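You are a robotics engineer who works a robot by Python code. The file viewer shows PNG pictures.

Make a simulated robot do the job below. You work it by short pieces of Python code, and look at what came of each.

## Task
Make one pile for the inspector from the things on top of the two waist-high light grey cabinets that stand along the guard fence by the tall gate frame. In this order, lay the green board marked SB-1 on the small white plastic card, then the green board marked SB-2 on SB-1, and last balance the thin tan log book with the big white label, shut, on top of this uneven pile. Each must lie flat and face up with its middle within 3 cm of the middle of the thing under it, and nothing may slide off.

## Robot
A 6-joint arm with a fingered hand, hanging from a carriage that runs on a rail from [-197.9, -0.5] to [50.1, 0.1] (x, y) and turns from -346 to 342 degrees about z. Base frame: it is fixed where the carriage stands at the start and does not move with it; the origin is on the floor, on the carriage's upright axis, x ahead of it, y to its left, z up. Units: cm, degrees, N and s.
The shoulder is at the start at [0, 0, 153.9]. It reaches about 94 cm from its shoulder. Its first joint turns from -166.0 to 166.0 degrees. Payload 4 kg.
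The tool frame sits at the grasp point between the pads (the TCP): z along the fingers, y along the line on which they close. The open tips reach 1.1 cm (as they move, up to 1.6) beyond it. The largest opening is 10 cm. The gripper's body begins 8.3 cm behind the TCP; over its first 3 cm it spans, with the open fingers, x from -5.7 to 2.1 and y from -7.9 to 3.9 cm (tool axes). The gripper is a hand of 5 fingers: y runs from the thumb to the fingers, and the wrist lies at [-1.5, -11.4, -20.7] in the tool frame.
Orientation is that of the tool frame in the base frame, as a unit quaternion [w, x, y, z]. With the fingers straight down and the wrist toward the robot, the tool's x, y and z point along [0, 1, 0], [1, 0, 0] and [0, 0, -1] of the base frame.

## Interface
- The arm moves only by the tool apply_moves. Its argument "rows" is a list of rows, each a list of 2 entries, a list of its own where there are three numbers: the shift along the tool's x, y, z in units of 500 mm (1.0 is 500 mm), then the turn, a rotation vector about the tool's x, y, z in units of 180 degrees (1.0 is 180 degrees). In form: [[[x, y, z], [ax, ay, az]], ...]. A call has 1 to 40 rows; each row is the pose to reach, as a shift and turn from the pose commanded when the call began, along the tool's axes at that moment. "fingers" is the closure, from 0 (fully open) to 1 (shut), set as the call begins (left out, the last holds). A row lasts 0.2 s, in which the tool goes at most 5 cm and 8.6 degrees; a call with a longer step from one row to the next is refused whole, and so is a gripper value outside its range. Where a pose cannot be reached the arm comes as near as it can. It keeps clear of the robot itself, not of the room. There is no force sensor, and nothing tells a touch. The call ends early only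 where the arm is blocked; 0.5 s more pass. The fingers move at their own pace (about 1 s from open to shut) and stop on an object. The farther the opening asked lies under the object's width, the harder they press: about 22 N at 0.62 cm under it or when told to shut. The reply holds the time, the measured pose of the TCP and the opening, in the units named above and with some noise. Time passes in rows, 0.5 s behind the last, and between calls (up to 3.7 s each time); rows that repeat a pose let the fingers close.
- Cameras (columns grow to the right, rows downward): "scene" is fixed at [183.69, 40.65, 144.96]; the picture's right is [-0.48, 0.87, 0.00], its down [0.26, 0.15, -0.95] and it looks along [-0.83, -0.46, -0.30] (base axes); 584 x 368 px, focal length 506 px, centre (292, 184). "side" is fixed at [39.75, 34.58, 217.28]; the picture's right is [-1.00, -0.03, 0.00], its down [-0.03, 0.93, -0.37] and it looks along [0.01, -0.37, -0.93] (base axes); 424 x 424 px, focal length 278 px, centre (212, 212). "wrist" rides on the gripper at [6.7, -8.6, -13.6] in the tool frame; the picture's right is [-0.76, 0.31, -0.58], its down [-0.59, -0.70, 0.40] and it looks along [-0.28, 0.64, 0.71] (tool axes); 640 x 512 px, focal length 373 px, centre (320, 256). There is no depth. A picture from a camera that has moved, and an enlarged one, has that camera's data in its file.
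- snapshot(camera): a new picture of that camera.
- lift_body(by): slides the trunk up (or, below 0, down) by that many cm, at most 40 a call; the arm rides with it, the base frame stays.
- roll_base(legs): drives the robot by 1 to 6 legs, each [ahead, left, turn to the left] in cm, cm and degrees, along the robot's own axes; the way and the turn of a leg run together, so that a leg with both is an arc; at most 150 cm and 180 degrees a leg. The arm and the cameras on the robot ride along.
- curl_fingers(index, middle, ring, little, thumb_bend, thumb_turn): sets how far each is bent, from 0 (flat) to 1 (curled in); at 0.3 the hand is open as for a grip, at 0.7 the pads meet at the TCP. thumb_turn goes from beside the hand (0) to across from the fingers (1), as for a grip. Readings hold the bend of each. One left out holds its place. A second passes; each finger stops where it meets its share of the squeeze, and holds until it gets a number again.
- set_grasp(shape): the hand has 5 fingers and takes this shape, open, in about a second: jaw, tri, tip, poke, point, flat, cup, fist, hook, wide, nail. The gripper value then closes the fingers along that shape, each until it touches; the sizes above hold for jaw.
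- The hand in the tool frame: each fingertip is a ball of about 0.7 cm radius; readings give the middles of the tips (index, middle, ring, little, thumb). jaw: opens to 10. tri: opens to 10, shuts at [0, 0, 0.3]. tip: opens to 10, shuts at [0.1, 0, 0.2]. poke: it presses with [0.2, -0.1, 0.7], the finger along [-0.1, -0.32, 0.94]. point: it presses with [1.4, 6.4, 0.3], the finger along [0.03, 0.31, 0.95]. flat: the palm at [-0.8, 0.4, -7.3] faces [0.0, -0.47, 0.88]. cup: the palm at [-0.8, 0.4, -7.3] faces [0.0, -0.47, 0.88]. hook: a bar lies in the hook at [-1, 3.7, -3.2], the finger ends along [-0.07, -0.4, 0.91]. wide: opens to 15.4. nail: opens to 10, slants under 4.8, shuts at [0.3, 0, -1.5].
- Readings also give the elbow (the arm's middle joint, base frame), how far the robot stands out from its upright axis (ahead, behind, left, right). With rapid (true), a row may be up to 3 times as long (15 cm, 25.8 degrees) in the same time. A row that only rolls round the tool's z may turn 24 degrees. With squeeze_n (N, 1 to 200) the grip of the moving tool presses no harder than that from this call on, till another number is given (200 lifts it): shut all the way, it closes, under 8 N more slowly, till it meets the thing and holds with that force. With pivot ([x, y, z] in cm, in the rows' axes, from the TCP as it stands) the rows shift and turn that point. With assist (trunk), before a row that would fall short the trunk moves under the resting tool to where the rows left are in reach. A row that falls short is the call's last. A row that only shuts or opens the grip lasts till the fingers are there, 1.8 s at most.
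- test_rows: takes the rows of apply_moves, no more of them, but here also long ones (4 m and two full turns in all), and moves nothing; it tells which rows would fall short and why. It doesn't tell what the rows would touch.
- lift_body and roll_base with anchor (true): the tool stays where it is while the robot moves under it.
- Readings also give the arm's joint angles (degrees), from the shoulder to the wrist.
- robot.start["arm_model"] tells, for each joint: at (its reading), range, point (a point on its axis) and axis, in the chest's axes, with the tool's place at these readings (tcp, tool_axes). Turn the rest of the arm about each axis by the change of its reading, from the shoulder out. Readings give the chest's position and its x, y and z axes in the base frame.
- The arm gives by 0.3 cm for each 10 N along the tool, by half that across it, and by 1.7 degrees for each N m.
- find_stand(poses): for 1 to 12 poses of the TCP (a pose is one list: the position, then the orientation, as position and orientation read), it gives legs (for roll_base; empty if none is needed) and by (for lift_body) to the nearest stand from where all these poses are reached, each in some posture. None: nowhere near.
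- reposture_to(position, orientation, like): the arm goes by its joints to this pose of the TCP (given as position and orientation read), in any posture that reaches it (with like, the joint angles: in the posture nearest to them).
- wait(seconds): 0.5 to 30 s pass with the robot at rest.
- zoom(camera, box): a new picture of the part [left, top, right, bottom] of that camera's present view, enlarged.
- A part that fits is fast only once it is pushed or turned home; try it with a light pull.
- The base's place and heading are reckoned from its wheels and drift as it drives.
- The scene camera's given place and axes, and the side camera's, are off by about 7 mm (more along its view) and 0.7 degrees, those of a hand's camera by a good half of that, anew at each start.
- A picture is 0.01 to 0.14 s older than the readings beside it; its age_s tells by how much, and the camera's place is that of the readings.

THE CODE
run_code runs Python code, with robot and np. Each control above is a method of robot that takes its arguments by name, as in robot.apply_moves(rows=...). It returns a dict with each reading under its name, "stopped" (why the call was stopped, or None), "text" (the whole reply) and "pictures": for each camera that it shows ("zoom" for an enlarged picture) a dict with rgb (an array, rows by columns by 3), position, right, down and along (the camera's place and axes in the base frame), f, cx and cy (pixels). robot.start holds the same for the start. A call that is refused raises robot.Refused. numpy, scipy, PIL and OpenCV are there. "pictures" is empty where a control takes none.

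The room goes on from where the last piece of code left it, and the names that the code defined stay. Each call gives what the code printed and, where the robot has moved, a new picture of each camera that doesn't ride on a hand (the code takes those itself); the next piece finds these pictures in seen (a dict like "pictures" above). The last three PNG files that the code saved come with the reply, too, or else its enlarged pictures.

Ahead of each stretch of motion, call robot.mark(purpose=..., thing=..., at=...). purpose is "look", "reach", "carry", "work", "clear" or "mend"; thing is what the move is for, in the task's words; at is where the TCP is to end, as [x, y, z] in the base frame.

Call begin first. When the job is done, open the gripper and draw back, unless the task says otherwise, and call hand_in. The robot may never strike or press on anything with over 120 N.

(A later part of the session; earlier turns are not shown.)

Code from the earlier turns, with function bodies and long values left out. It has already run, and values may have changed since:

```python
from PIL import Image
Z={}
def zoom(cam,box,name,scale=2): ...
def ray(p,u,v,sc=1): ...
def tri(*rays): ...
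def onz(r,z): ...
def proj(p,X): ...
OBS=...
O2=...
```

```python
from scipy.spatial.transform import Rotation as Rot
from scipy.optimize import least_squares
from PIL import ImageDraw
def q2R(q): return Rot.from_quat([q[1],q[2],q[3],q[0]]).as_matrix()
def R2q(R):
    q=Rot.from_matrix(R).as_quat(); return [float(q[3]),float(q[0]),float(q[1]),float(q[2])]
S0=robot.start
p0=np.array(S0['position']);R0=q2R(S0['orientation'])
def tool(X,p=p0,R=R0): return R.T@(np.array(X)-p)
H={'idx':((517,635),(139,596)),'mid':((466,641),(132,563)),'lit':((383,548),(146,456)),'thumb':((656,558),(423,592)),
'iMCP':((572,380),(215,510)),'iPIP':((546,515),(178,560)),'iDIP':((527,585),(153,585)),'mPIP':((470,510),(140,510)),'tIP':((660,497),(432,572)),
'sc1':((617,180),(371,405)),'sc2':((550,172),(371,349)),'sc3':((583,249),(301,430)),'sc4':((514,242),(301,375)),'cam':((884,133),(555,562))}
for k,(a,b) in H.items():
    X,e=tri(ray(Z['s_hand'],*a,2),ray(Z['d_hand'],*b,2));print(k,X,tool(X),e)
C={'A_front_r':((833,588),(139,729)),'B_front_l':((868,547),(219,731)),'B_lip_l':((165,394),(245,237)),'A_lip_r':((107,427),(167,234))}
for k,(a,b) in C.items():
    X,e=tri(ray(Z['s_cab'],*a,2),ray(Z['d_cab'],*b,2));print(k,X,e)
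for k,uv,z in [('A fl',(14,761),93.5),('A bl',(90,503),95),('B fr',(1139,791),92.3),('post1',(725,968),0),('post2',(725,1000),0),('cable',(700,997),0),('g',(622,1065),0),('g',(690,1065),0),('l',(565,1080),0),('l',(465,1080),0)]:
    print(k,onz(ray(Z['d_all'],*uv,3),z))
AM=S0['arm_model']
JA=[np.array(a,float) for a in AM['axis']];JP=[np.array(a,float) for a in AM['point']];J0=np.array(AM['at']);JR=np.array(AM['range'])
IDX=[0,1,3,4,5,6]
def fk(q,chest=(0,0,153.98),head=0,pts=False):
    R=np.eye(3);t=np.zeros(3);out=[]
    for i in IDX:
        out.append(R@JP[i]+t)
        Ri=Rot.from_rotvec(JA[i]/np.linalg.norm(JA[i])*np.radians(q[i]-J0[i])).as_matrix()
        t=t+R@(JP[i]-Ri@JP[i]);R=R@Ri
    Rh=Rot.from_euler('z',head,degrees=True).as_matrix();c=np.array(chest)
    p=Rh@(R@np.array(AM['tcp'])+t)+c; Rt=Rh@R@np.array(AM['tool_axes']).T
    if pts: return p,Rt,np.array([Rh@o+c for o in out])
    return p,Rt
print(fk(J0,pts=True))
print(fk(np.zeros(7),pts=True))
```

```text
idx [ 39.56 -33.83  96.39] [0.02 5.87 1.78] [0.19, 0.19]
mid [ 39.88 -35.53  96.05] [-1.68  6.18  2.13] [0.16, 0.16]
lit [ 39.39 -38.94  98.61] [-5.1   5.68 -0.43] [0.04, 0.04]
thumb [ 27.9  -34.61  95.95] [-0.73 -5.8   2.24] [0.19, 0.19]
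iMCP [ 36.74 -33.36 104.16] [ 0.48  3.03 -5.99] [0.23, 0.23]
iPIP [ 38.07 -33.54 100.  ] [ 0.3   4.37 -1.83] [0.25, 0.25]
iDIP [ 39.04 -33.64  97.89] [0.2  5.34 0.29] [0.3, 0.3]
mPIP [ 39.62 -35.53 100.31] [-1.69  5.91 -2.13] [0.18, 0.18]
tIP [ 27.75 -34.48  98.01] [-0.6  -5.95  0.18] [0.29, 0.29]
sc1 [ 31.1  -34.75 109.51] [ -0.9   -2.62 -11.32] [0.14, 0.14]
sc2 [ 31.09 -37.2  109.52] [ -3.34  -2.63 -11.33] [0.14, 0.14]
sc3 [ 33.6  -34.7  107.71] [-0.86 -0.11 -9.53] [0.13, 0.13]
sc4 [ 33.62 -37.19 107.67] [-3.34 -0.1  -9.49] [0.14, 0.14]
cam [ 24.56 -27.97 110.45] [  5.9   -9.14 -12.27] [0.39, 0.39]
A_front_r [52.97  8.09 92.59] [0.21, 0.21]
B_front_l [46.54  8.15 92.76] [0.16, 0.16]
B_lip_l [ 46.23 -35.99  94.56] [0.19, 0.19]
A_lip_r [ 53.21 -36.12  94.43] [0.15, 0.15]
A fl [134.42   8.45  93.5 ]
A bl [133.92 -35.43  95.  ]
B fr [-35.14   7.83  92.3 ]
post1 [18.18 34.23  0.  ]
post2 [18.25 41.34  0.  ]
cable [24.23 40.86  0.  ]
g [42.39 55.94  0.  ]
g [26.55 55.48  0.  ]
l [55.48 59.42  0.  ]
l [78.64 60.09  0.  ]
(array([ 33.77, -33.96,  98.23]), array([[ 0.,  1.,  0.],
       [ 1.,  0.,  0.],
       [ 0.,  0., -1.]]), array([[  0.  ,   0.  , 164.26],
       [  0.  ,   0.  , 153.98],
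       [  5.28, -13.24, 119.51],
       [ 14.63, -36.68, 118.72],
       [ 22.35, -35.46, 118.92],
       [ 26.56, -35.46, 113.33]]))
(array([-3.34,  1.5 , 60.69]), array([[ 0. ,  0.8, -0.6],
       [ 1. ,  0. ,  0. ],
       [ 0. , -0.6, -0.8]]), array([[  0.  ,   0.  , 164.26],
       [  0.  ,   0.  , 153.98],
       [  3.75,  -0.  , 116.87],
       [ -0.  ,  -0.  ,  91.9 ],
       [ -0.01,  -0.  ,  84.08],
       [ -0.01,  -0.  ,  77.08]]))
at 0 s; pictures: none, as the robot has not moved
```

```python
import copy
def camR(p): return np.array([p['right'],p['down'],p['along']],float).T
def orth(R):
    u,s,vt=np.linalg.svd(R);return u@vt
class BA:
    def __init__(s):
        s.v={};s.prior={};s.obs=[];s.extra=[]
        for c,sp,sr in(('scene',0.8,0.7),('side',0.8,0.7),('wrist',0.4,0.4)):
            s.var(c+'_t',np.zeros(3),sp);s.var(c+'_r',np.zeros(3),sr)
    def var(s,n,x,sig=None):
        s.v[n]=np.array(x,float).reshape(-1)
        if sig is not None: s.prior[n]=(s.v[n].copy(),np.array(sig,float))
    def cam(s,c,p,v=None,stand=None):
        v=v or s.v
        R=orth(camR(p));o=np.array(p['position'],float)+R@v[c+'_t']
        R=R@Rot.from_rotvec(np.radians(v[c+'_r'])).as_matrix()
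        if stand is not None and c=='wrist':
            o=o+v[stand]
        return dict(position=o,right=R[:,0],down=R[:,1],along=R[:,2],f=p['f'],cx=p['cx'],cy=p['cy'])
    def add(s,c,p,uv,fn,sig=1.0,sc=1,stand=None,tag=''):
        s.obs.append((c,{k:x for k,x in p.items() if k!='rgb'},np.array(uv,float)/sc,fn,sig/sc,stand,tag))
    def solve(s,show=True):
        names=list(s.v);sz=[len(s.v[n]) for n in names];off=np.cumsum([0]+sz)
        un=lambda x:{n:x[off[i]:off[i+1]] for i,n in enumerate(names)}
        def res(x):
            v=un(x);r=[];cc={}
            for c,p,uv,fn,sig,st,tag in s.obs:
                key=(c,tuple(p['position']),p['f'],p['cx'],p['cy'],st)
                if key not in cc: cc[key]=s.cam(c,p,v,st)
                r.append((proj(cc[key],fn(v))-uv)/sig)
            for n,(m,sg) in s.prior.items(): r.append((v[n]-m)/sg)
            for f in s.extra: r.append(np.atleast_1d(f(v)))
            return np.concatenate(r)
        o=least_squares(res,np.concatenate([s.v[n] for n in names]),loss='soft_l1',f_scale=2,max_nfev=40)
        s.v={n:x.copy() for n,x in un(o.x).items()}
        s.sd=un(np.sqrt(np.diag(np.linalg.pinv(o.jac.T@o.jac))))
        r=o.fun[:2*len(s.obs)].reshape(-1,2)
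        if show:
            print('rms',np.sqrt((r**2).mean()))
            for ob,e in zip(s.obs,r):
                if np.abs(e).max()>2.5: print('  big',ob[0],ob[6],e)
    def show(s,*pre):
        for n in s.v:
            if not pre or any(n.startswith(x) for x in pre): print(n,s.v[n],'+-',s.sd[n])
def Rz(a): return Rot.from_euler('z',a,degrees=True).as_matrix()
ba=BA()
ba.var('zA',[95.]);ba.var('zB',[95.])
ba.var('b1',[74.5,1.5,0]);ba.var('b2',[103,-3.8,0]);ba.var('card',[1.2,-10.1,21]);ba.var('book',[98.8,-23,0])
ba.var('bdim',[4,6.5],[.05,.05]);ba.var('cdim',[-0.33,0.68,3.0,1.2]);ba.var('carddim',[4.28,2.7],[.05,.05]);ba.var('bookdim',[15.5,11,0.8]);ba.var('labdim',[13.7,9.05])
SG=[(1,-1),(-1,-1),(-1,1),(1,1)]
def place(pose,z,loc): return np.array([pose[0],pose[1],z])+Rz(pose[2])@np.array(loc)
def f_board(n,zn,i): return lambda v:place(v[n],v[zn][0],[SG[i][0]*v['bdim'][0],SG[i][1]*v['bdim'][1],0.16])
def f_conn(n,zn,i): return lambda v:place(v[n],v[zn][0],[v['cdim'][0]+SG[i][0]*v['cdim'][1],SG[i][1]*v['cdim'][2],v['cdim'][3]])
def f_card(i): return lambda v:place(v['card'],v['zB'][0],[SG[i][0]*v['carddim'][0],SG[i][1]*v['carddim'][1],0.08])
def f_book(n,i,d='bookdim',zn='zA'): return lambda v:place(v[n],v[zn][0],[SG[i][0]*v[d][0],SG[i][1]*v[d][1],v['bookdim'][2]])
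FN={'b1':lambda i:f_board('b1','zA',i),'b2':lambda i:f_board('b2','zA',i),'b1c':lambda i:f_conn('b1','zA',i),'b2c':lambda i:f_conn('b2','zA',i),'card':f_card,'book':lambda i:f_book('book',i),'label':lambda i:f_book('book',i,'labdim')}
for k,((a,pa),(b,pb)) in OBS.items():
    for i in range(4):
        ba.add('scene',Z[a],pa[i],FN[k](i),1.5,2,tag=k);ba.add('side',Z[b],pb[i],FN[k](i),1.2,2,tag=k)
ft=np.array(S0['fingertips'])
for k,j in(('idx',0),('mid',1),('lit',3),('thumb',4)):
    X=p0+R0@ft[j]
    ba.add('scene',Z['s_hand'],H[k][0],lambda v,X=X:X,5,2,tag=k);ba.add('side',Z['d_hand'],H[k][1],lambda v,X=X:X,6,2,tag=k)
for k in('sc1','sc2','sc3','sc4'):
    X,e=tri(ray(Z['s_hand'],*H[k][0],2),ray(Z['d_hand'],*H[k][1],2));ba.var(k,tool(X))
    fn=lambda v,k=k:p0+R0@v[k]
    ba.add('scene',Z['s_hand'],H[k][0],fn,1.5,2,tag=k);ba.add('side',Z['d_hand'],H[k][1],fn,1.5,2,tag=k)
W0=S0['pictures']['wrist']
for uv,j in(((337,242),0),((356,260),1),((379,273),2),((258,455),4)):
    X=p0+R0@ft[j];ba.add('wrist',W0,uv,lambda v,X=X:X,3 if j<4 else 6,tag='tip%d'%j)
ba.add('wrist',W0,(415,37),f_book('book',1),1.5,tag='book')
ba.extra.append(lambda v:(v['zA']-v['zB'])/0.3)
ba.solve();ba.show()
```

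```text
rms 0.48419412196316
scene_t [ 0.05 -0.23  0.43] +- [0.59 0.21 0.55]
scene_r [ 0.46  0.27 -0.05] +- [0.07 0.2  0.09]
side_t [-0.17 -0.31 -0.73] +- [0.37 0.41 0.45]
side_r [ 0.01  0.24 -0.24] +- [0.17 0.13 0.19]
wrist_t [ 0.17  0.01 -0.35] +- [0.15 0.15 0.29]
wrist_r [ 0.1  -0.04 -0.16] +- [0.29 0.32 0.34]
zA [94.37] +- [0.11]
zB [94.43] +- [0.11]
b1 [73.89  1.79  0.31] +- [0.21 0.19 0.24]
b2 [102.33  -3.51   0.19] +- [0.26 0.26 0.23]
card [ 1.09 -9.64 21.26] +- [0.21 0.18 0.29]
book [ 98.16 -22.63   0.16] +- [0.23 0.23 0.21]
bdim [3.98 6.48] +- [0.02 0.02]
cdim [-0.31  0.67  2.98  1.2 ] +- [0.02 0.01 0.01 0.02]
carddim [4.28 2.67] +- [0.03 0.02]
bookdim [15.49 10.97  0.8 ] +- [0.06 0.04 0.03]
labdim [13.65  9.  ] +- [0.05 0.04]
sc1 [ -0.25  -2.83 -13.04] +- [0.11 0.14 0.11]
sc2 [ -2.67  -2.83 -13.06] +- [0.11 0.14 0.11]
sc3 [ -0.22  -0.35 -11.23] +- [0.11 0.14 0.11]
sc4 [ -2.68  -0.34 -11.2 ] +- [0.11 0.14 0.11]
at 0 s; pictures: none, as the robot has not moved
```

```python
from scipy.spatial.transform import Slerp
from scipy.interpolate import make_interp_spline
def Rx(a): return Rot.from_euler('x',a,degrees=True).as_matrix()
def Ry(a): return Rot.from_euler('y',a,degrees=True).as_matrix()
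RD=np.array([[0,1,0],[1,0,0],[0,0,-1.]])
def ik(p,R,q0,chest,head=0):
    def res(x):
        q=np.zeros(7);q[IDX]=x;pp,RR=fk(q,chest,head)
        return np.concatenate([pp-p,Rot.from_matrix(RR@R.T).as_rotvec()*30])
    x0=np.clip(np.array(q0,float)[IDX],JR[IDX,0]+.01,JR[IDX,1]-.01)
    o=least_squares(res,x0,bounds=(JR[IDX,0],JR[IDX,1]),max_nfev=60)
    q=np.zeros(7);q[IDX]=o.x;return q,np.linalg.norm(o.fun)
def allik(p,R,chest,head=0,n=30):
    rng=np.random.default_rng(0);out=[]
    for i in range(n):
        q,e=ik(np.array(p,float),R,rng.uniform(JR[:,0],JR[:,1]+1e-9),chest,head)
        if e<0.05 and not any(np.abs(q-o).max()<2 for o in out): out.append(q)
    return out
last=S0
cmd=[p0.copy(),R0.copy()]
def rep(r,keys=('t','position','orientation','gripper_width','bend','fingertips','joint angles','robot x, y, heading','chest position','stopped')):
    for k in keys: print(k,r.get(k))
def sync(r=None):
    r=r or last
    cmd[0]=np.array(r['position'],float);cmd[1]=q2R(r['orientation'])
def path(way,vmax=4.0,wmax=7.0,acc=1.2,blend=4.0,start=None):
    """way: list of (p,R); rounded corners, eased ends; returns poses per row"""
    W=[tuple(start or cmd)]+[(np.array(p,float),R) for p,R in way]
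    L=[max(np.linalg.norm(b[0]-a[0]),np.degrees(Rot.from_matrix(a[1].T@b[1]).magnitude())*vmax/wmax,1e-3) for a,b in zip(W,W[1:])]
    S=np.concatenate([[0],np.cumsum(L)]);sl=Slerp(S,Rot.from_matrix([w[1] for w in W]));PP=np.array([w[0] for w in W])
    lin=lambda s:(np.array([np.interp(s,S,PP[:,k]) for k in range(3)]),sl(np.clip(s,0,S[-1])))
    def at(s):
        for i in range(1,len(W)-1):
            b=min(blend,L[i-1]*(0.8 if i==1 else .5),L[i]*(0.8 if i==len(W)-2 else .5))
            if abs(s-S[i])<b:
                u=(s-S[i]+b)/(2*b);A,B,Cc=lin(S[i]-b),lin(S[i]),lin(S[i]+b)
                p=(1-u)**2*A[0]+2*u*(1-u)*B[0]+u*u*Cc[0]
                r=B[1]*Rot.from_rotvec((1-u)**2*(B[1].inv()*A[1]).as_rotvec()+u*u*(B[1].inv()*Cc[1]).as_rotvec())
                return p,r.as_matrix()
        p,r=lin(s);return p,r.as_matrix()
    n=1
    while True:
        st=np.minimum(vmax,acc*np.minimum(np.arange(1,n+1),np.arange(n,0,-1)-0.4))
        if st.sum()>=S[-1]:break
        n+=1
    ss=np.cumsum(st)*S[-1]/st.sum()
    return [at(s) for s in ss]
def rows_of(poses):
    return [[(cmd[1].T@(p-cmd[0])/50).tolist(),(Rot.from_matrix(cmd[1].T@R).as_rotvec()/np.pi).tolist()] for p,R in poses]
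def run(poses,**kw):
    global last
    last=robot.apply_moves(rows=rows_of(poses),**kw)
    cmd[0],cmd[1]=poses[-1][0].copy(),poses[-1][1].copy()
    e=np.array(last['position'])-cmd[0];a=np.degrees(Rot.from_matrix(q2R(last['orientation'])@cmd[1].T).as_rotvec())
    print('rows',len(poses),'err',e,a,'stopped',last['stopped'])
    if last['stopped']: print(last['text'])
    return last
def roll(dx):
    global last
    c0=np.array(last['chest position']);A0=np.array(last['chest axes']).T
    last=robot.roll_base(legs=[[dx,0,0]]);print(last['text']);sync();return last
def simulate(poses,q0=None,chest=None,head=0,every=1):
    q=np.array(q0 if q0 is not None else last['joint angles']);chest=chest if chest is not None else last['chest position']
    for i,(p,R) in enumerate(poses):
        q,e=ik(p,R,q,chest,head)
        if i%every==0 or i==len(poses)-1:
            pts=fk(q,chest,head,True)[2];print(i,p,q[IDX].round(0),'e%.2f'%e,'elbow',pts[2].round(0),'j4',pts[3].round(0),'j5',pts[4].round(0))
    return q
P1=path([((34.5,-31,104),RD),((45,1.8,104),RD)])
q=simulate(P1,every=2)
for p,c in(((45,1.8,95.5),0),((52,-3.5,95.5),0),((45,-9.6,95.5),0),((52,-9.6,97),0)):
    print(p,ik(np.array(p),RD,q,(0,0,153.98)))
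RA=lambda t:Rx(t)@np.array([[-1,0,0],[0,0,-1],[0,-1,0.]]).T.T
print(RA(15))
for name,R in(('A15',RA(15)),('D40',Rx(40)@np.array([[1,0,0],[0,0,-1],[0,1,0.]]))):
    print(name,R[:,2],np.linalg.det(R))
    for p in((30,13,95),(45,13,95),(30,-2,97),(0,13,95)):
        print(p,[s[IDX].round(0).tolist() for s in allik(p,R,(0,0,153.98),n=14)])
```

```text
0 [ 33.83 -33.38  99.15] [ 68.  17.  82. -80. -56.  15.] e0.00 elbow [  5. -13. 119.] j4 [ 15. -37. 120.] j5 [ 22. -35. 120.]
2 [ 34.69 -30.47 103.12] [ 64.  14.  92. -84. -57.  25.] e1.63 elbow [  5. -11. 119.] j4 [ 16. -34. 122.] j5 [ 24. -31. 123.]
4 [ 36.73 -24.03 104.  ] [ 57.   9. 102. -84. -60.  33.] e1.44 elbow [  5.  -8. 118.] j4 [ 19. -28. 123.] j5 [ 25. -25. 124.]
6 [ 38.95 -17.09 104.  ] [ 47.   5. 109. -84. -64.  42.] e0.17 elbow [  5.  -5. 117.] j4 [ 21. -23. 124.] j5 [ 28. -18. 125.]
8 [ 41.18 -10.14 104.  ] [ 35.   1. 113. -69. -69.  39.] e0.00 elbow [  3.  -2. 117.] j4 [ 24. -16. 124.] j5 [ 30. -12. 125.]
10 [ 43.4  -3.2 104. ] [ 16.  -4. 115. -34. -73.  20.] e0.00 elbow [  1.  -0. 117.] j4 [ 25.  -7. 122.] j5 [ 32.  -5. 125.]
12 [ 44.8    1.18 104.  ] [  1.  -4. 114.  -2. -74.   1.] e0.00 elbow [  1.  -0. 117.] j4 [ 26.  -0. 122.] j5 [ 33.  -0. 125.]
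13 [ 45.    1.8 104. ] [ -1.  -3. 114.   2. -74.  -1.] e0.00 elbow [  2.   0. 117.] j4 [ 26.   0. 122.] j5 [ 34.   0. 125.]
(45, 1.8, 95.5) (array([ -0.71,  -4.88,   0.  , 100.56,   0.82, -58.69,  -0.14]), np.float64(3.241076302001986e-14))
(52, -3.5, 95.5) (array([  8.9 ,   6.62,   0.  ,  87.58,  -9.88, -57.14,   1.19]), np.float64(1.8810636533509585e-13))
(45, -9.6, 95.5) (array([ 24.2 ,  -1.04,   0.  ,  96.67, -27.79, -58.06,   4.35]), np.float64(8.42687389661855e-14))
(52, -9.6, 97) (array([ 19.41,   9.08,   0.  ,  87.16, -22.73, -58.83,   4.  ]), np.float64(2.4246110081918725e-14))
[[-1.    0.    0.  ]
 [ 0.    0.26 -0.97]
 [ 0.   -0.97 -0.26]]
A15 [ 0.   -0.97 -0.26] 0.9999999999999998
(30, 13, 95) []
(45, 13, 95) []
(30, -2, 97) []
(0, 13, 95) []
D40 [ 0.   -0.77 -0.64] 1.0000000000000002
(30, 13, 95) []
(45, 13, 95) []
(30, -2, 97) []
(0, 13, 95) [[77.0, -50.0, 39.0, -58.0, 105.0, -56.0], [90.0, -59.0, 55.0, 12.0, 91.0, 12.0]]
at 0 s; pictures: none, as the robot has not moved
```

```python
import time
# closed-form style IK via 1-D search on J1 (arm plane)
def fast_fk_setup():
    p,R,pts=fk(np.zeros(7),(0,0,0),0,True);return p,R,pts
pz,Rzero,ptsz=fast_fk_setup()
J5tool=Rzero.T@(ptsz[4]-pz); A6tool=Rzero.T@np.array([0,0,-1.])
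print(J5tool,A6tool)
def allik2(p,R,chest,head=0):
    p=np.array(p,float);w=p+R@J5tool-np.array(chest);a=R@A6tool;out=[]
    # J5 axis u is perpendicular to a; link J4->J5 (7.82) is perpendicular to u; J4 axis lies in the arm plane
    e1=np.cross(a,[0.13,0.21,0.97]);e1/=np.linalg.norm(e1);e2=np.cross(a,e1)
    seeds=[]
    for j1 in np.arange(-180,180,45):
        for j2,j3 in((-45,50),(10,80),(-55,110)):
            for j4 in(-45,45):
                seeds.append([j1,j2,0,j3,j4,0,0])
    return seeds
AX0=[]
Rr=np.eye(3)
for i in IDX:
    AX0.append(Rr@JA[i]/np.linalg.norm(JA[i]));Rr=Rr@Rot.from_rotvec(JA[i]/np.linalg.norm(JA[i])*np.radians(-J0[i])).as_matrix()
AX0=np.array(AX0);print(AX0,ptsz)
def vfk(Q):
    n=len(Q);R=np.tile(np.eye(3),(n,1,1));t=np.zeros((n,3));ax=[];pt=[]
    for k in range(6):
        ax.append(R@AX0[k]);pt.append(R@ptsz[k]+t)
        Ri=Rot.from_rotvec(np.radians(Q[:,k:k+1])*AX0[k]).as_matrix()
        t=t+np.einsum('nij,nj->ni',R,ptsz[k]-Ri@ptsz[k]);R=R@Ri
    return R@pz+t,R@Rzero,np.stack(ax,1),np.stack(pt,1)
LO=JR[IDX,0].copy();HI=JR[IDX,1].copy()
def vik(p,R,chest,n=120,free1=True):
    rng=np.random.default_rng(1);lo=LO.copy();hi=HI.copy()
    if free1: lo[0],hi[0]=-400,400
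    Q=rng.uniform(LO,HI,(n,6));p=np.array(p,float)-np.array(chest)
    for it in range(45):
        P,RR,ax,pt=vfk(Q)
        e=np.concatenate([p-P,Rot.from_matrix(R@RR.transpose(0,2,1)).as_rotvec()*25],1)
        J=np.concatenate([np.cross(ax,P[:,None]-pt),ax*25],2).transpose(0,2,1)
        lam=4 if it<25 else .05
        d=np.linalg.solve(J.transpose(0,2,1)@J+lam*np.eye(6),np.einsum('nij,ni->nj',J,e)[...,None])[...,0]
        d=np.degrees(d);d/=np.maximum(1,np.abs(d).max(1,keepdims=True)/25)
        Q=np.clip(Q+d,lo,hi)
    Q[:,0]=(Q[:,0]+180)%360-180
    out=[]
    for q,ee in zip(Q,np.linalg.norm(e,axis=1)):
        if ee<0.05 and not any(np.abs(q-o).max()<3 for o in out): out.append(q)
    return out
RDD=lambda t:Rx(t)@np.array([[1,0,0],[0,0,-1],[0,1,0.]])
t0=time.time()
for name,R in(('A15',RA(15)),('D40',RDD(40))):
  for zc in(164,154,140,125):
    for dx in(-45,-30,-15,0,15,30,45):
        print(name,zc,dx,'| pick',[s.round(0).astype(int).tolist() for s in vik((dx,13,95),R,(0,0,zc),60)],'| place',[s.round(0).astype(int).tolist() for s in vik((dx,-2,97),R,(0,0,zc),60)])
print(time.time()-t0)
```

```text
[ -1.5  -11.42 -20.69] [-0.   0.6  0.8]
[[ 0.  0. -1.]
 [-0. -1.  0.]
 [-0. -1. -0.]
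 [-1.  0.  0.]
 [-0. -1. -0.]
 [-0.  0. -1.]] [[  0.     0.    10.28]
 [  0.     0.     0.  ]
 [  3.75  -0.   -37.11]
 [ -0.    -0.   -62.08]
 [ -0.01  -0.   -69.9 ]
 [ -0.01  -0.   -76.9 ]]
A15 164 -45 | pick [] | place []
A15 164 -30 | pick [[-124, 33, 11, -58, -66, 84], [52, -58, 43, 31, 42, -127]] | place [[35, -66, 73, 31, 15, -123]]
A15 164 -15 | pick [[69, -64, 68, 15, 31, -156]] | place [[56, -63, 90, 20, 5, -150]]
A15 164 0 | pick [[-84, -4, 73, -13, -107, 8]] | place [[-56, -22, 88, -68, -112, 38]]
A15 164 15 | pick [[115, -63, 65, -18, 32, 150]] | place [[130, -64, 88, -23, 7, 144]]
A15 164 30 | pick [[130, -52, 28, -37, 49, 117]] | place [[147, -65, 67, -33, 17, 118]]
A15 164 45 | pick [] | place []
A15 154 -45 | pick [] | place []
A15 154 -30 | pick [] | place []
A15 154 -15 | pick [] | place []
A15 154 0 | pick [] | place []
A15 154 15 | pick [] | place []
A15 154 30 | pick [] | place []
A15 154 45 | pick [] | place [[-27, 39, 27, 83, -56, -139]]
A15 140 -45 | pick [] | place []
A15 140 -30 | pick [] | place []
A15 140 -15 | pick [] | place []
A15 140 0 | pick [] | place []
A15 140 15 | pick [] | place []
A15 140 30 | pick [] | place []
A15 140 45 | pick [] | place []
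A15 125 -45 | pick [] | place []
A15 125 -30 | pick [] | place []
A15 125 -15 | pick [] | place []
A15 125 0 | pick [] | place []
A15 125 15 | pick [] | place []
A15 125 30 | pick [] | place []
A15 125 45 | pick [] | place []
D40 164 -45 | pick [] | place []
D40 164 -30 | pick [] | place []
D40 164 -15 | pick [] | place []
D40 164 0 | pick [] | place [[89, -43, 53, 7, 78, 7], [106, -24, 14, 67, 107, 65]]
D40 164 15 | pick [] | place []
D40 164 30 | pick [] | place []
D40 164 45 | pick [] | place []
D40 154 -45 | pick [] | place []
D40 154 -30 | pick [] | place []
D40 154 -15 | pick [] | place [[66, -57, 71, 57, 61, 54]]
D40 154 0 | pick [[90, -59, 55, 12, 91, 12], [97, -53, 44, 50, 99, 49], [77, -50, 39, -57, 105, -56]] | place [[88, -62, 85, 5, 63, 5]]
D40 154 15 | pick [] | place [[110, -59, 76, -46, 62, -43]]
D40 154 30 | pick [] | place []
D40 154 45 | pick [] | place []
D40 140 -45 | pick [] | place []
D40 140 -30 | pick [] | place []
D40 140 -15 | pick [] | place []
D40 140 0 | pick [] | place []
D40 140 15 | pick [] | place []
D40 140 30 | pick [] | place []
D40 140 45 | pick [] | place []
D40 125 -45 | pick [] | place []
D40 125 -30 | pick [] | place []
D40 125 -15 | pick [] | place []
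D40 125 0 | pick [] | place []
D40 125 15 | pick [] | place []
D40 125 30 | pick [] | place []
D40 125 45 | pick [] | place []
4.314871072769165
at 0 s; pictures: none, as the robot has not moved
```

```python
P1=path([((45,1.8,104),RD)])
q=simulate(P1,every=2)
tr=robot.test_rows(rows=rows_of(P1));print(tr['text'])
```

```text
0 [ 34.03 -32.82  98.35] [ 67.  15.  82. -78. -55.  12.] e0.00 elbow [  5. -12. 119.] j4 [ 15. -36. 119.] j5 [ 23. -34. 119.]
2 [ 35.69 -27.59  99.2 ] [ 62.  10.  92. -78. -57.  19.] e0.00 elbow [  5.  -9. 118.] j4 [ 17. -31. 120.] j5 [ 24. -29. 120.]
4 [ 37.89 -20.63 100.34] [ 52.   4. 101. -74. -60.  26.] e0.00 elbow [  4.  -5. 117.] j4 [ 19. -25. 120.] j5 [ 26. -22. 121.]
6 [ 40.1  -13.66 101.48] [ 40.  -0. 109. -65. -64.  28.] e0.00 elbow [  3.  -2. 117.] j4 [ 22. -18. 121.] j5 [ 29. -15. 122.]
8 [ 42.31  -6.7  102.61] [ 25.  -3. 113. -46. -69.  23.] e0.00 elbow [  1.  -1. 117.] j4 [ 24. -11. 121.] j5 [ 31.  -8. 123.]
10 [ 44.27  -0.5  103.62] [  7.  -4. 114. -14. -73.   8.] e0.00 elbow [  1.  -0. 117.] j4 [ 26.  -3. 122.] j5 [ 33.  -2. 124.]
12 [ 45.    1.8 104. ] [ -1.  -3. 114.   2. -74.  -1.] e0.00 elbow [  2.   0. 117.] j4 [ 26.   0. 122.] j5 [ 34.   0. 125.]
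every row is in reach
fingertips at the last pose, as now bent (base frame): [[50.7, 2.2, 104.1], [50.9, 0.5, 103.7], [50.8, -1.2, 104.1], [50.4, -2.7, 106.2], [39.4, 1.7, 103.8]]
at 0 s; pictures: scene, side
```

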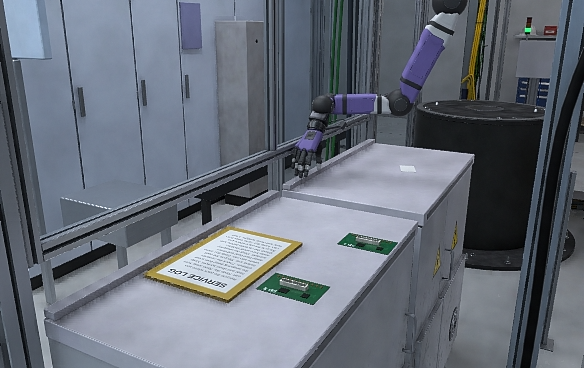

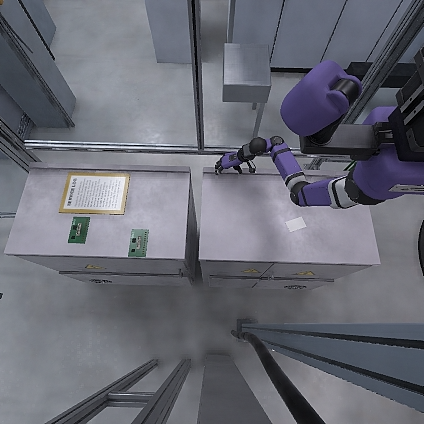

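```python
P1=path([((45,2.9,102.5),RD)])
robot.mark(purpose='reach',thing='green board SB-1',at=[73.6,2.9,95.7])
r=run(P1);rep(r)
PIC={}
def snap(name,cam='wrist',scale=2):
    r=robot.snapshot(camera=cam);p=r['pictures'][cam];Z[name]=p
    im=Image.fromarray(p['rgb']);im.resize((im.width*scale,im.height*scale),Image.BICUBIC).save(name+'.png');return p
r=roll(28.6)
last=robot.set_grasp(shape='tri');rep(last)
RS={};RS['h1']=last
snap('w1')
def zoom_at(cam,X,half,name,scale=2):
    u,v=proj(ba.cam(cam,S0['pictures'][cam]),X);W,Hh=(584,368) if cam=='scene' else (424,424)
    hw=half*W/Hh;u=np.clip(u,hw,W-hw);v=np.clip(v,half,Hh-half)
    return zoom(cam,[int(u-hw),int(v-half),int(u+hw),int(v+half)],name,scale)
zoom_at('scene',[73.6,2,103],55,'s1');zoom_at('side',[73.6,2,100],36,'d1')
```

```text
rows 13 err [-0.05 -0.02 -0.02] [-0.08  0.08  0.16] stopped None
t 3.0
position [44.95, 2.88, 102.48]
orientation [0.0, 0.706, 0.708, -0.001]
gripper_width 10.0
bend [0.3, 0.3, 0.3, 0.3, 0.3, 0.98]
fingertips [[0.55, 5.51, 0.04], [-1.12, 5.71, 0.37], [-2.74, 5.62, -0.03], [-4.31, 5.31, -2.05], [-0.07, -5.8, 0.31]]
joint angles [-3.9, -3.6, 0.0, 111.7, 7.3, -71.1, -3.8]
robot x, y, heading [-0.03, -0.25, -0.1]
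chest position [0.0, -0.01, 153.98]
stopped None
t: 5.1
position: [73.2, 3.0, 102.57]
orientation: [0.0, 0.706, 0.708, 0.0]
gripper_width: 10.0
shape: jaw
bend: [0.3, 0.3, 0.3, 0.3, 0.3, 0.98]
fingertips: [[0.55, 5.51, 0.04], [-1.12, 5.71, 0.37], [-2.74, 5.62, -0.03], [-4.31, 5.31, -2.05], [-0.07, -5.8, 0.31]]
joint angles: [-3.8, -3.6, 0.0, 111.7, 7.1, -71.1, -3.6]
elbow: [29.62, -0.28, 116.54]
trunk travel left (down, up): [-49.2, 10.8]
robot x, y, heading: [28.07, 0.01, 0.1]
stands out: [52.2, 9.4, 11.3, 11.0]
chest position: [28.1, -0.04, 153.84]
chest axes: [[1.0, 0.0033, 0.0], [-0.0033, 1.0, 0.0], [0.0, 0.0, 1.0]]
t 6.0
position [73.24, 2.88, 102.51]
orientation [0.0, 0.706, 0.708, 0.0]
gripper_width 9.96
bend [0.31, 0.3, 0.9, 0.91, 0.29, 0.98]
fingertips [[0.81, 5.44, -0.01], [-0.88, 5.75, 0.42], [-2.44, -1.51, -3.46], [-3.48, -1.44, -4.19], [-0.07, -5.8, 0.31]]
joint angles [-3.8, -3.6, 0.0, 111.7, 7.1, -71.0, -3.7]
robot x, y, heading [28.33, -0.02, 0.3]
chest position [28.22, 0.02, 153.96]
stopped None
at 6 s; pictures: scene, side, w1.png, s1.png, d1.png
```

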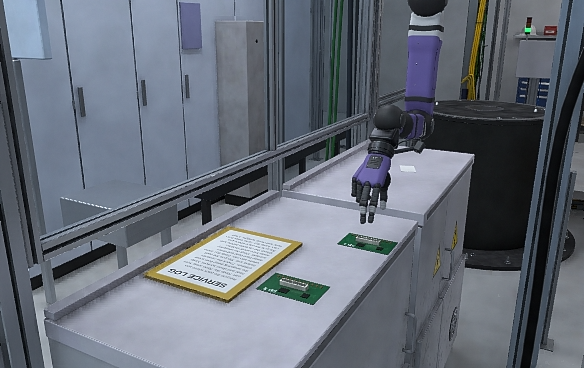

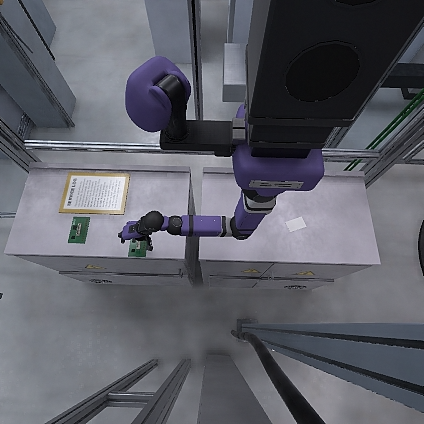

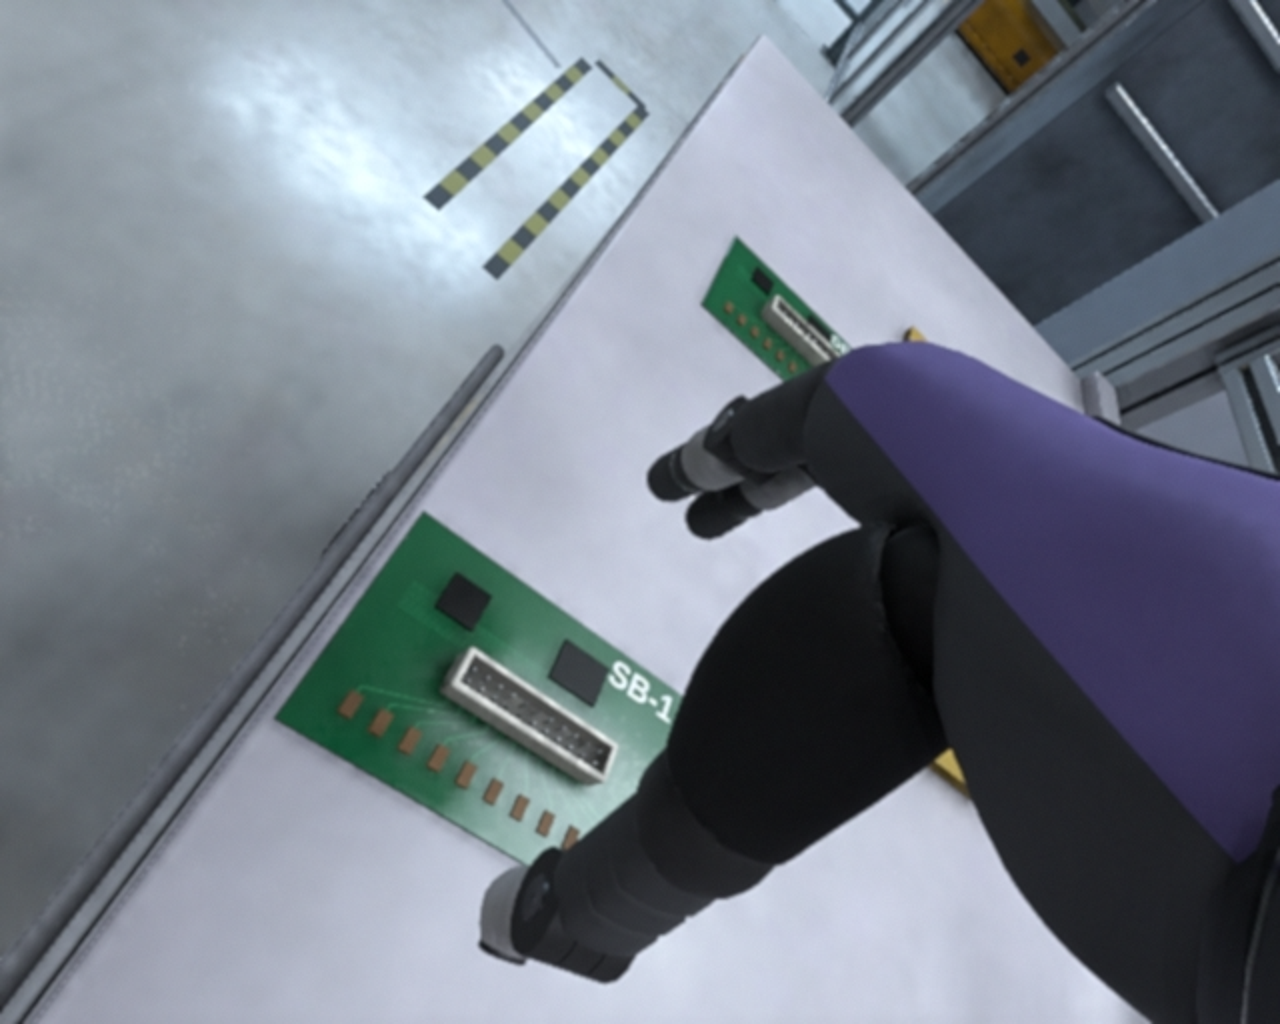

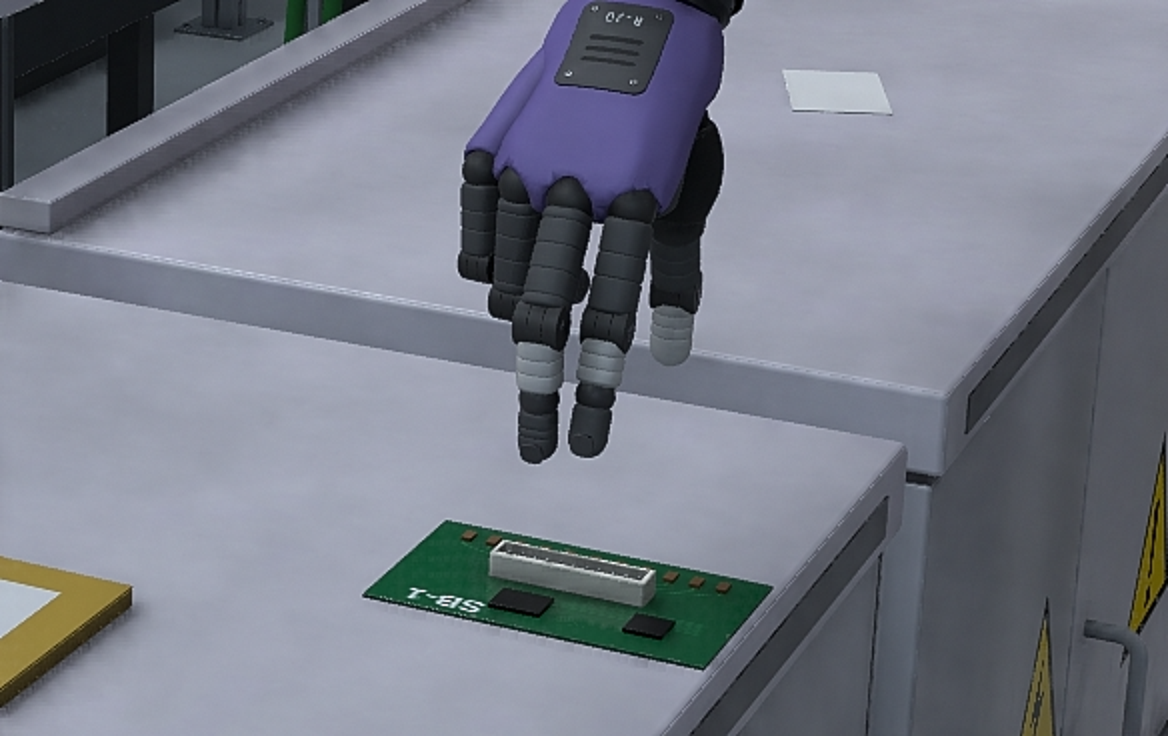

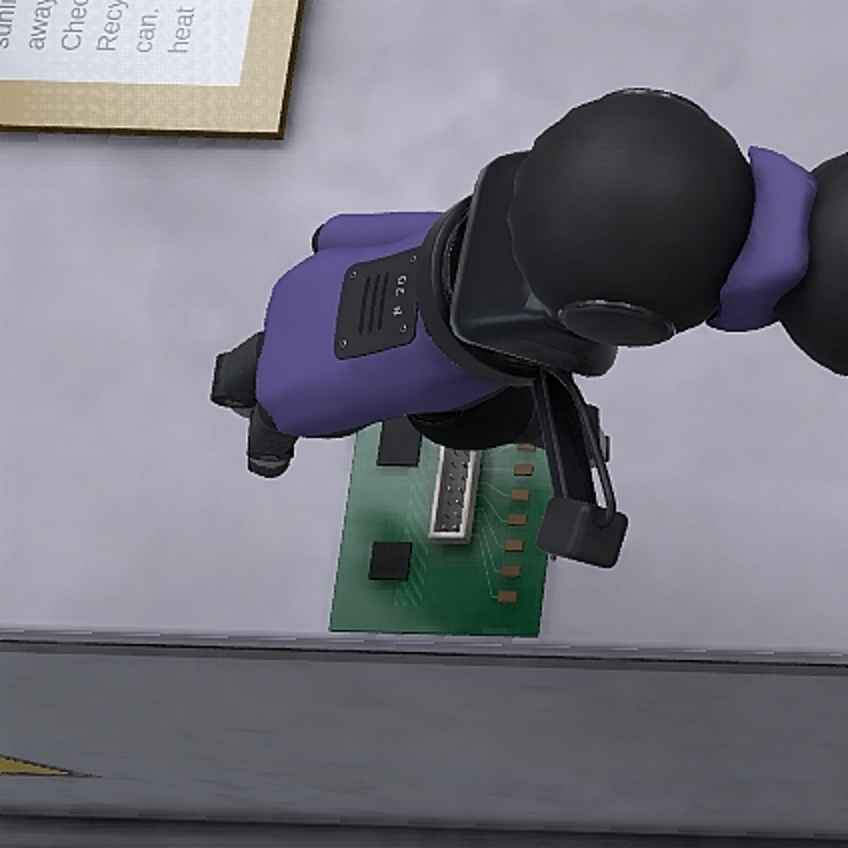

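```python
def pose_of(r): return np.array(r['position'],float),q2R(r['orientation'])
def addstand(n,sig=(0.4,0.15,0.08)): ba.var(n,np.zeros(3),sig)
def addhand(cam,name,r,st,pts,sc=2):
    p,R=pose_of(r);ft=np.array(r['fingertips'])
    for k,uv in pts.items():
        if isinstance(k,int): fn=lambda v,X=p+R@ft[k]:X+v[st];sg=3
        else: fn=lambda v,k=k:p+R@v[k]+v[st];sg=1.5
        ba.add(cam,Z[name],uv,fn,sg,sc,tag=name+str(k))
def addtips_w(name,r,pts,sc=2,sg=3):
    # tips in the wrist picture: camera and tips both ride on the tool
    W=dict(Z[name]);W.update(position=np.array([6.7,-8.6,-13.6])*0+WC[0],right=WC[1][:,0],down=WC[1][:,1],along=WC[1][:,2])
    ft=np.array(r['fingertips'])
    for k,uv in pts.items(): ba.add('wrist',W,uv,lambda v,X=ft[k]:X,sg,sc,tag=name+'tip%d'%k)
p1,R1=pose_of(RS['h1'])
wc=[(R0.T@(W0['position']-p0),R0.T@camR(W0)),(R1.T@(Z['w1']['position']-p1),R1.T@camR(Z['w1']))]
print(wc)
WC=(np.mean([w[0] for w in wc],0),orth(np.mean([w[1] for w in wc],0)))
addstand('st1')
for uv,fn in(((424,511),f_board('b1','zA',3)),((275,717),f_board('b1','zA',2)),((473,648),f_conn('b1','zA',3)),((451,681),f_conn('b1','zA',2)),((617,744),f_conn('b1','zA',0)),((604,778),f_conn('b1','zA',1)),((737,236),f_board('b2','zA',3)),((702,304),f_board('b2','zA',2)),((912,327),f_book('book',3))):
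    ba.add('wrist',Z['w1'],uv,fn,2,2,stand='st1',tag='w1')
addtips_w('w1',RS['h1'],{0:(671,478),1:(709,516)})
addhand('scene','s1',RS['h1'],'st1',{0:(588,438),1:(537,443),4:(670,346),'sc1':(659,17),'sc2':(594,8),'sc3':(633,82),'sc4':(569,73)})
addhand('side','d1',RS['h1'],'st1',{'sc1':(404,328),'sc2':(413,258),'sc3':(343,343),'sc4':(353,274)})
ba.solve();ba.show()
cw=ba.cam('wrist',Z['w1'],stand='st1')
for uv in((566,640),(609,669),(593,707),(549,675),(456,573),(491,597),(470,631),(435,605),(350,704),(493,790)):
    print(uv,Rz(-ba.v['b1'][2])@(onz(ray(cw,*uv,2),ba.v['zA'][0]+.35)-[*ba.v['b1'][:2],0]))
```

```text
[(array([  6.67,  -8.52, -13.57]), array([[-0.76, -0.59, -0.28],
       [ 0.3 , -0.7 ,  0.64],
       [-0.58,  0.4 ,  0.71]])), (array([  6.88,  -8.61, -13.45]), array([[-0.76, -0.59, -0.28],
       [ 0.31, -0.7 ,  0.64],
       [-0.58,  0.4 ,  0.71]]))]
rms 0.5366792587974807
scene_t [-0.12 -0.35  0.62] +- [0.44 0.15 0.44]
scene_r [ 0.42  0.34 -0.05] +- [0.05 0.15 0.07]
side_t [-0.42  0.31 -0.43] +- [0.32 0.27 0.36]
side_r [ 0.26  0.26 -0.16] +- [0.11 0.11 0.14]
wrist_t [ 0.17 -0.   -0.72] +- [0.1  0.1  0.12]
wrist_r [-0.03  0.08 -0.75] +- [0.21 0.22 0.25]
zA [94.46] +- [0.07]
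zB [94.51] +- [0.08]
b1 [73.99  1.79  0.29] +- [0.17 0.12 0.19]
b2 [102.34  -3.55   0.17] +- [0.22 0.17 0.18]
card [ 1.42 -9.51 21.18] +- [0.13 0.14 0.26]
book [ 98.18 -22.62   0.09] +- [0.19 0.16 0.16]
bdim [3.97 6.46] +- [0.02 0.02]
cdim [-0.31  0.66  2.97  1.2 ] +- [0.02 0.01 0.01 0.02]
carddim [4.27 2.67] +- [0.02 0.02]
bookdim [15.45 10.95  0.8 ] +- [0.05 0.04 0.03]
labdim [13.61  8.99] +- [0.05 0.03]
sc1 [ -0.1   -2.64 -13.06] +- [0.06 0.08 0.07]
sc2 [ -2.52  -2.63 -13.09] +- [0.06 0.08 0.07]
sc3 [ -0.09  -0.16 -11.26] +- [0.06 0.08 0.07]
sc4 [ -2.51  -0.15 -11.25] +- [0.06 0.08 0.07]
st1 [-0.12  0.04  0.06] +- [0.16 0.12 0.05]
(566, 640) [ 2.92 -0.05 94.81]
(609, 669) [ 2.97 -2.   94.81]
(593, 707) [ 1.39 -1.99 94.81]
(549, 675) [ 1.45 -0.03 94.81]
(456, 573) [ 2.59  4.46 94.81]
(491, 597) [ 2.61  3.03 94.81]
(470, 631) [ 1.16  3.08 94.81]
(435, 605) [ 1.22  4.48 94.81]
(350, 704) [-2.74  5.02 94.81]
(493, 790) [-2.71  0.04 94.81]
at 6 s; pictures: none, as the robot has not moved
```

```python
WC=(np.array([6.7,-8.6,-13.6]),WC[1])
def wsnap(name,scale=2):
    p=snap(name,'wrist',scale);pp,R=pose_of(last)
    p=dict(p);p.update(position=pp+R@WC[0],right=R@WC[1][:,0],down=R@WC[1][:,1],along=R@WC[1][:,2]);Z[name]=p;RS[name]=last;return p
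RG=RD@Ry(-9)
cmd[0]=np.array([73.22,2.92,102.53]);cmd[1]=RD.copy()
r=run(path([((73.8,3.1,97.7),RG)],vmax=1.5,acc=0.6),fingers=0.76);rep(r)
def tips(r=None):
    r=r or last;p,R=pose_of(r);return np.array(r['fingertips'])@R.T+p
print(tips())
wsnap('w2');zoom_at('scene',[73.6,2,99],36,'s2');zoom_at('side',[73.6,2,100],36,'d2')
```

```text
rows 6 err [-0.05 -0.02  0.17] [0.24 0.01 0.16] stopped None
t 7.7
position [73.75, 3.08, 97.87]
orientation [0.054, 0.704, 0.706, -0.054]
gripper_width 2.6
bend [0.63, 0.62, 0.94, 0.96, 0.58, 1.0]
fingertips [[0.8, 1.75, 0.42], [-0.87, 1.65, 0.3], [-2.45, -1.7, -4.03], [-3.37, -1.63, -4.93], [-0.09, -2.08, 0.27]]
joint angles [-15.0, -1.7, 0.0, 101.8, 34.2, -61.0, -23.7]
robot x, y, heading [28.33, -0.02, 0.3]
chest position [28.22, 0.02, 153.96]
stopped None
[[ 75.5    3.81  97.33]
 [ 75.4    2.18  97.71]
 [ 72.06   1.27 102.23]
 [ 72.13   0.5  103.26]
 [ 71.67   2.94  97.62]]
at 8 s; pictures: scene, side, w2.png, s2.png, d2.png
```

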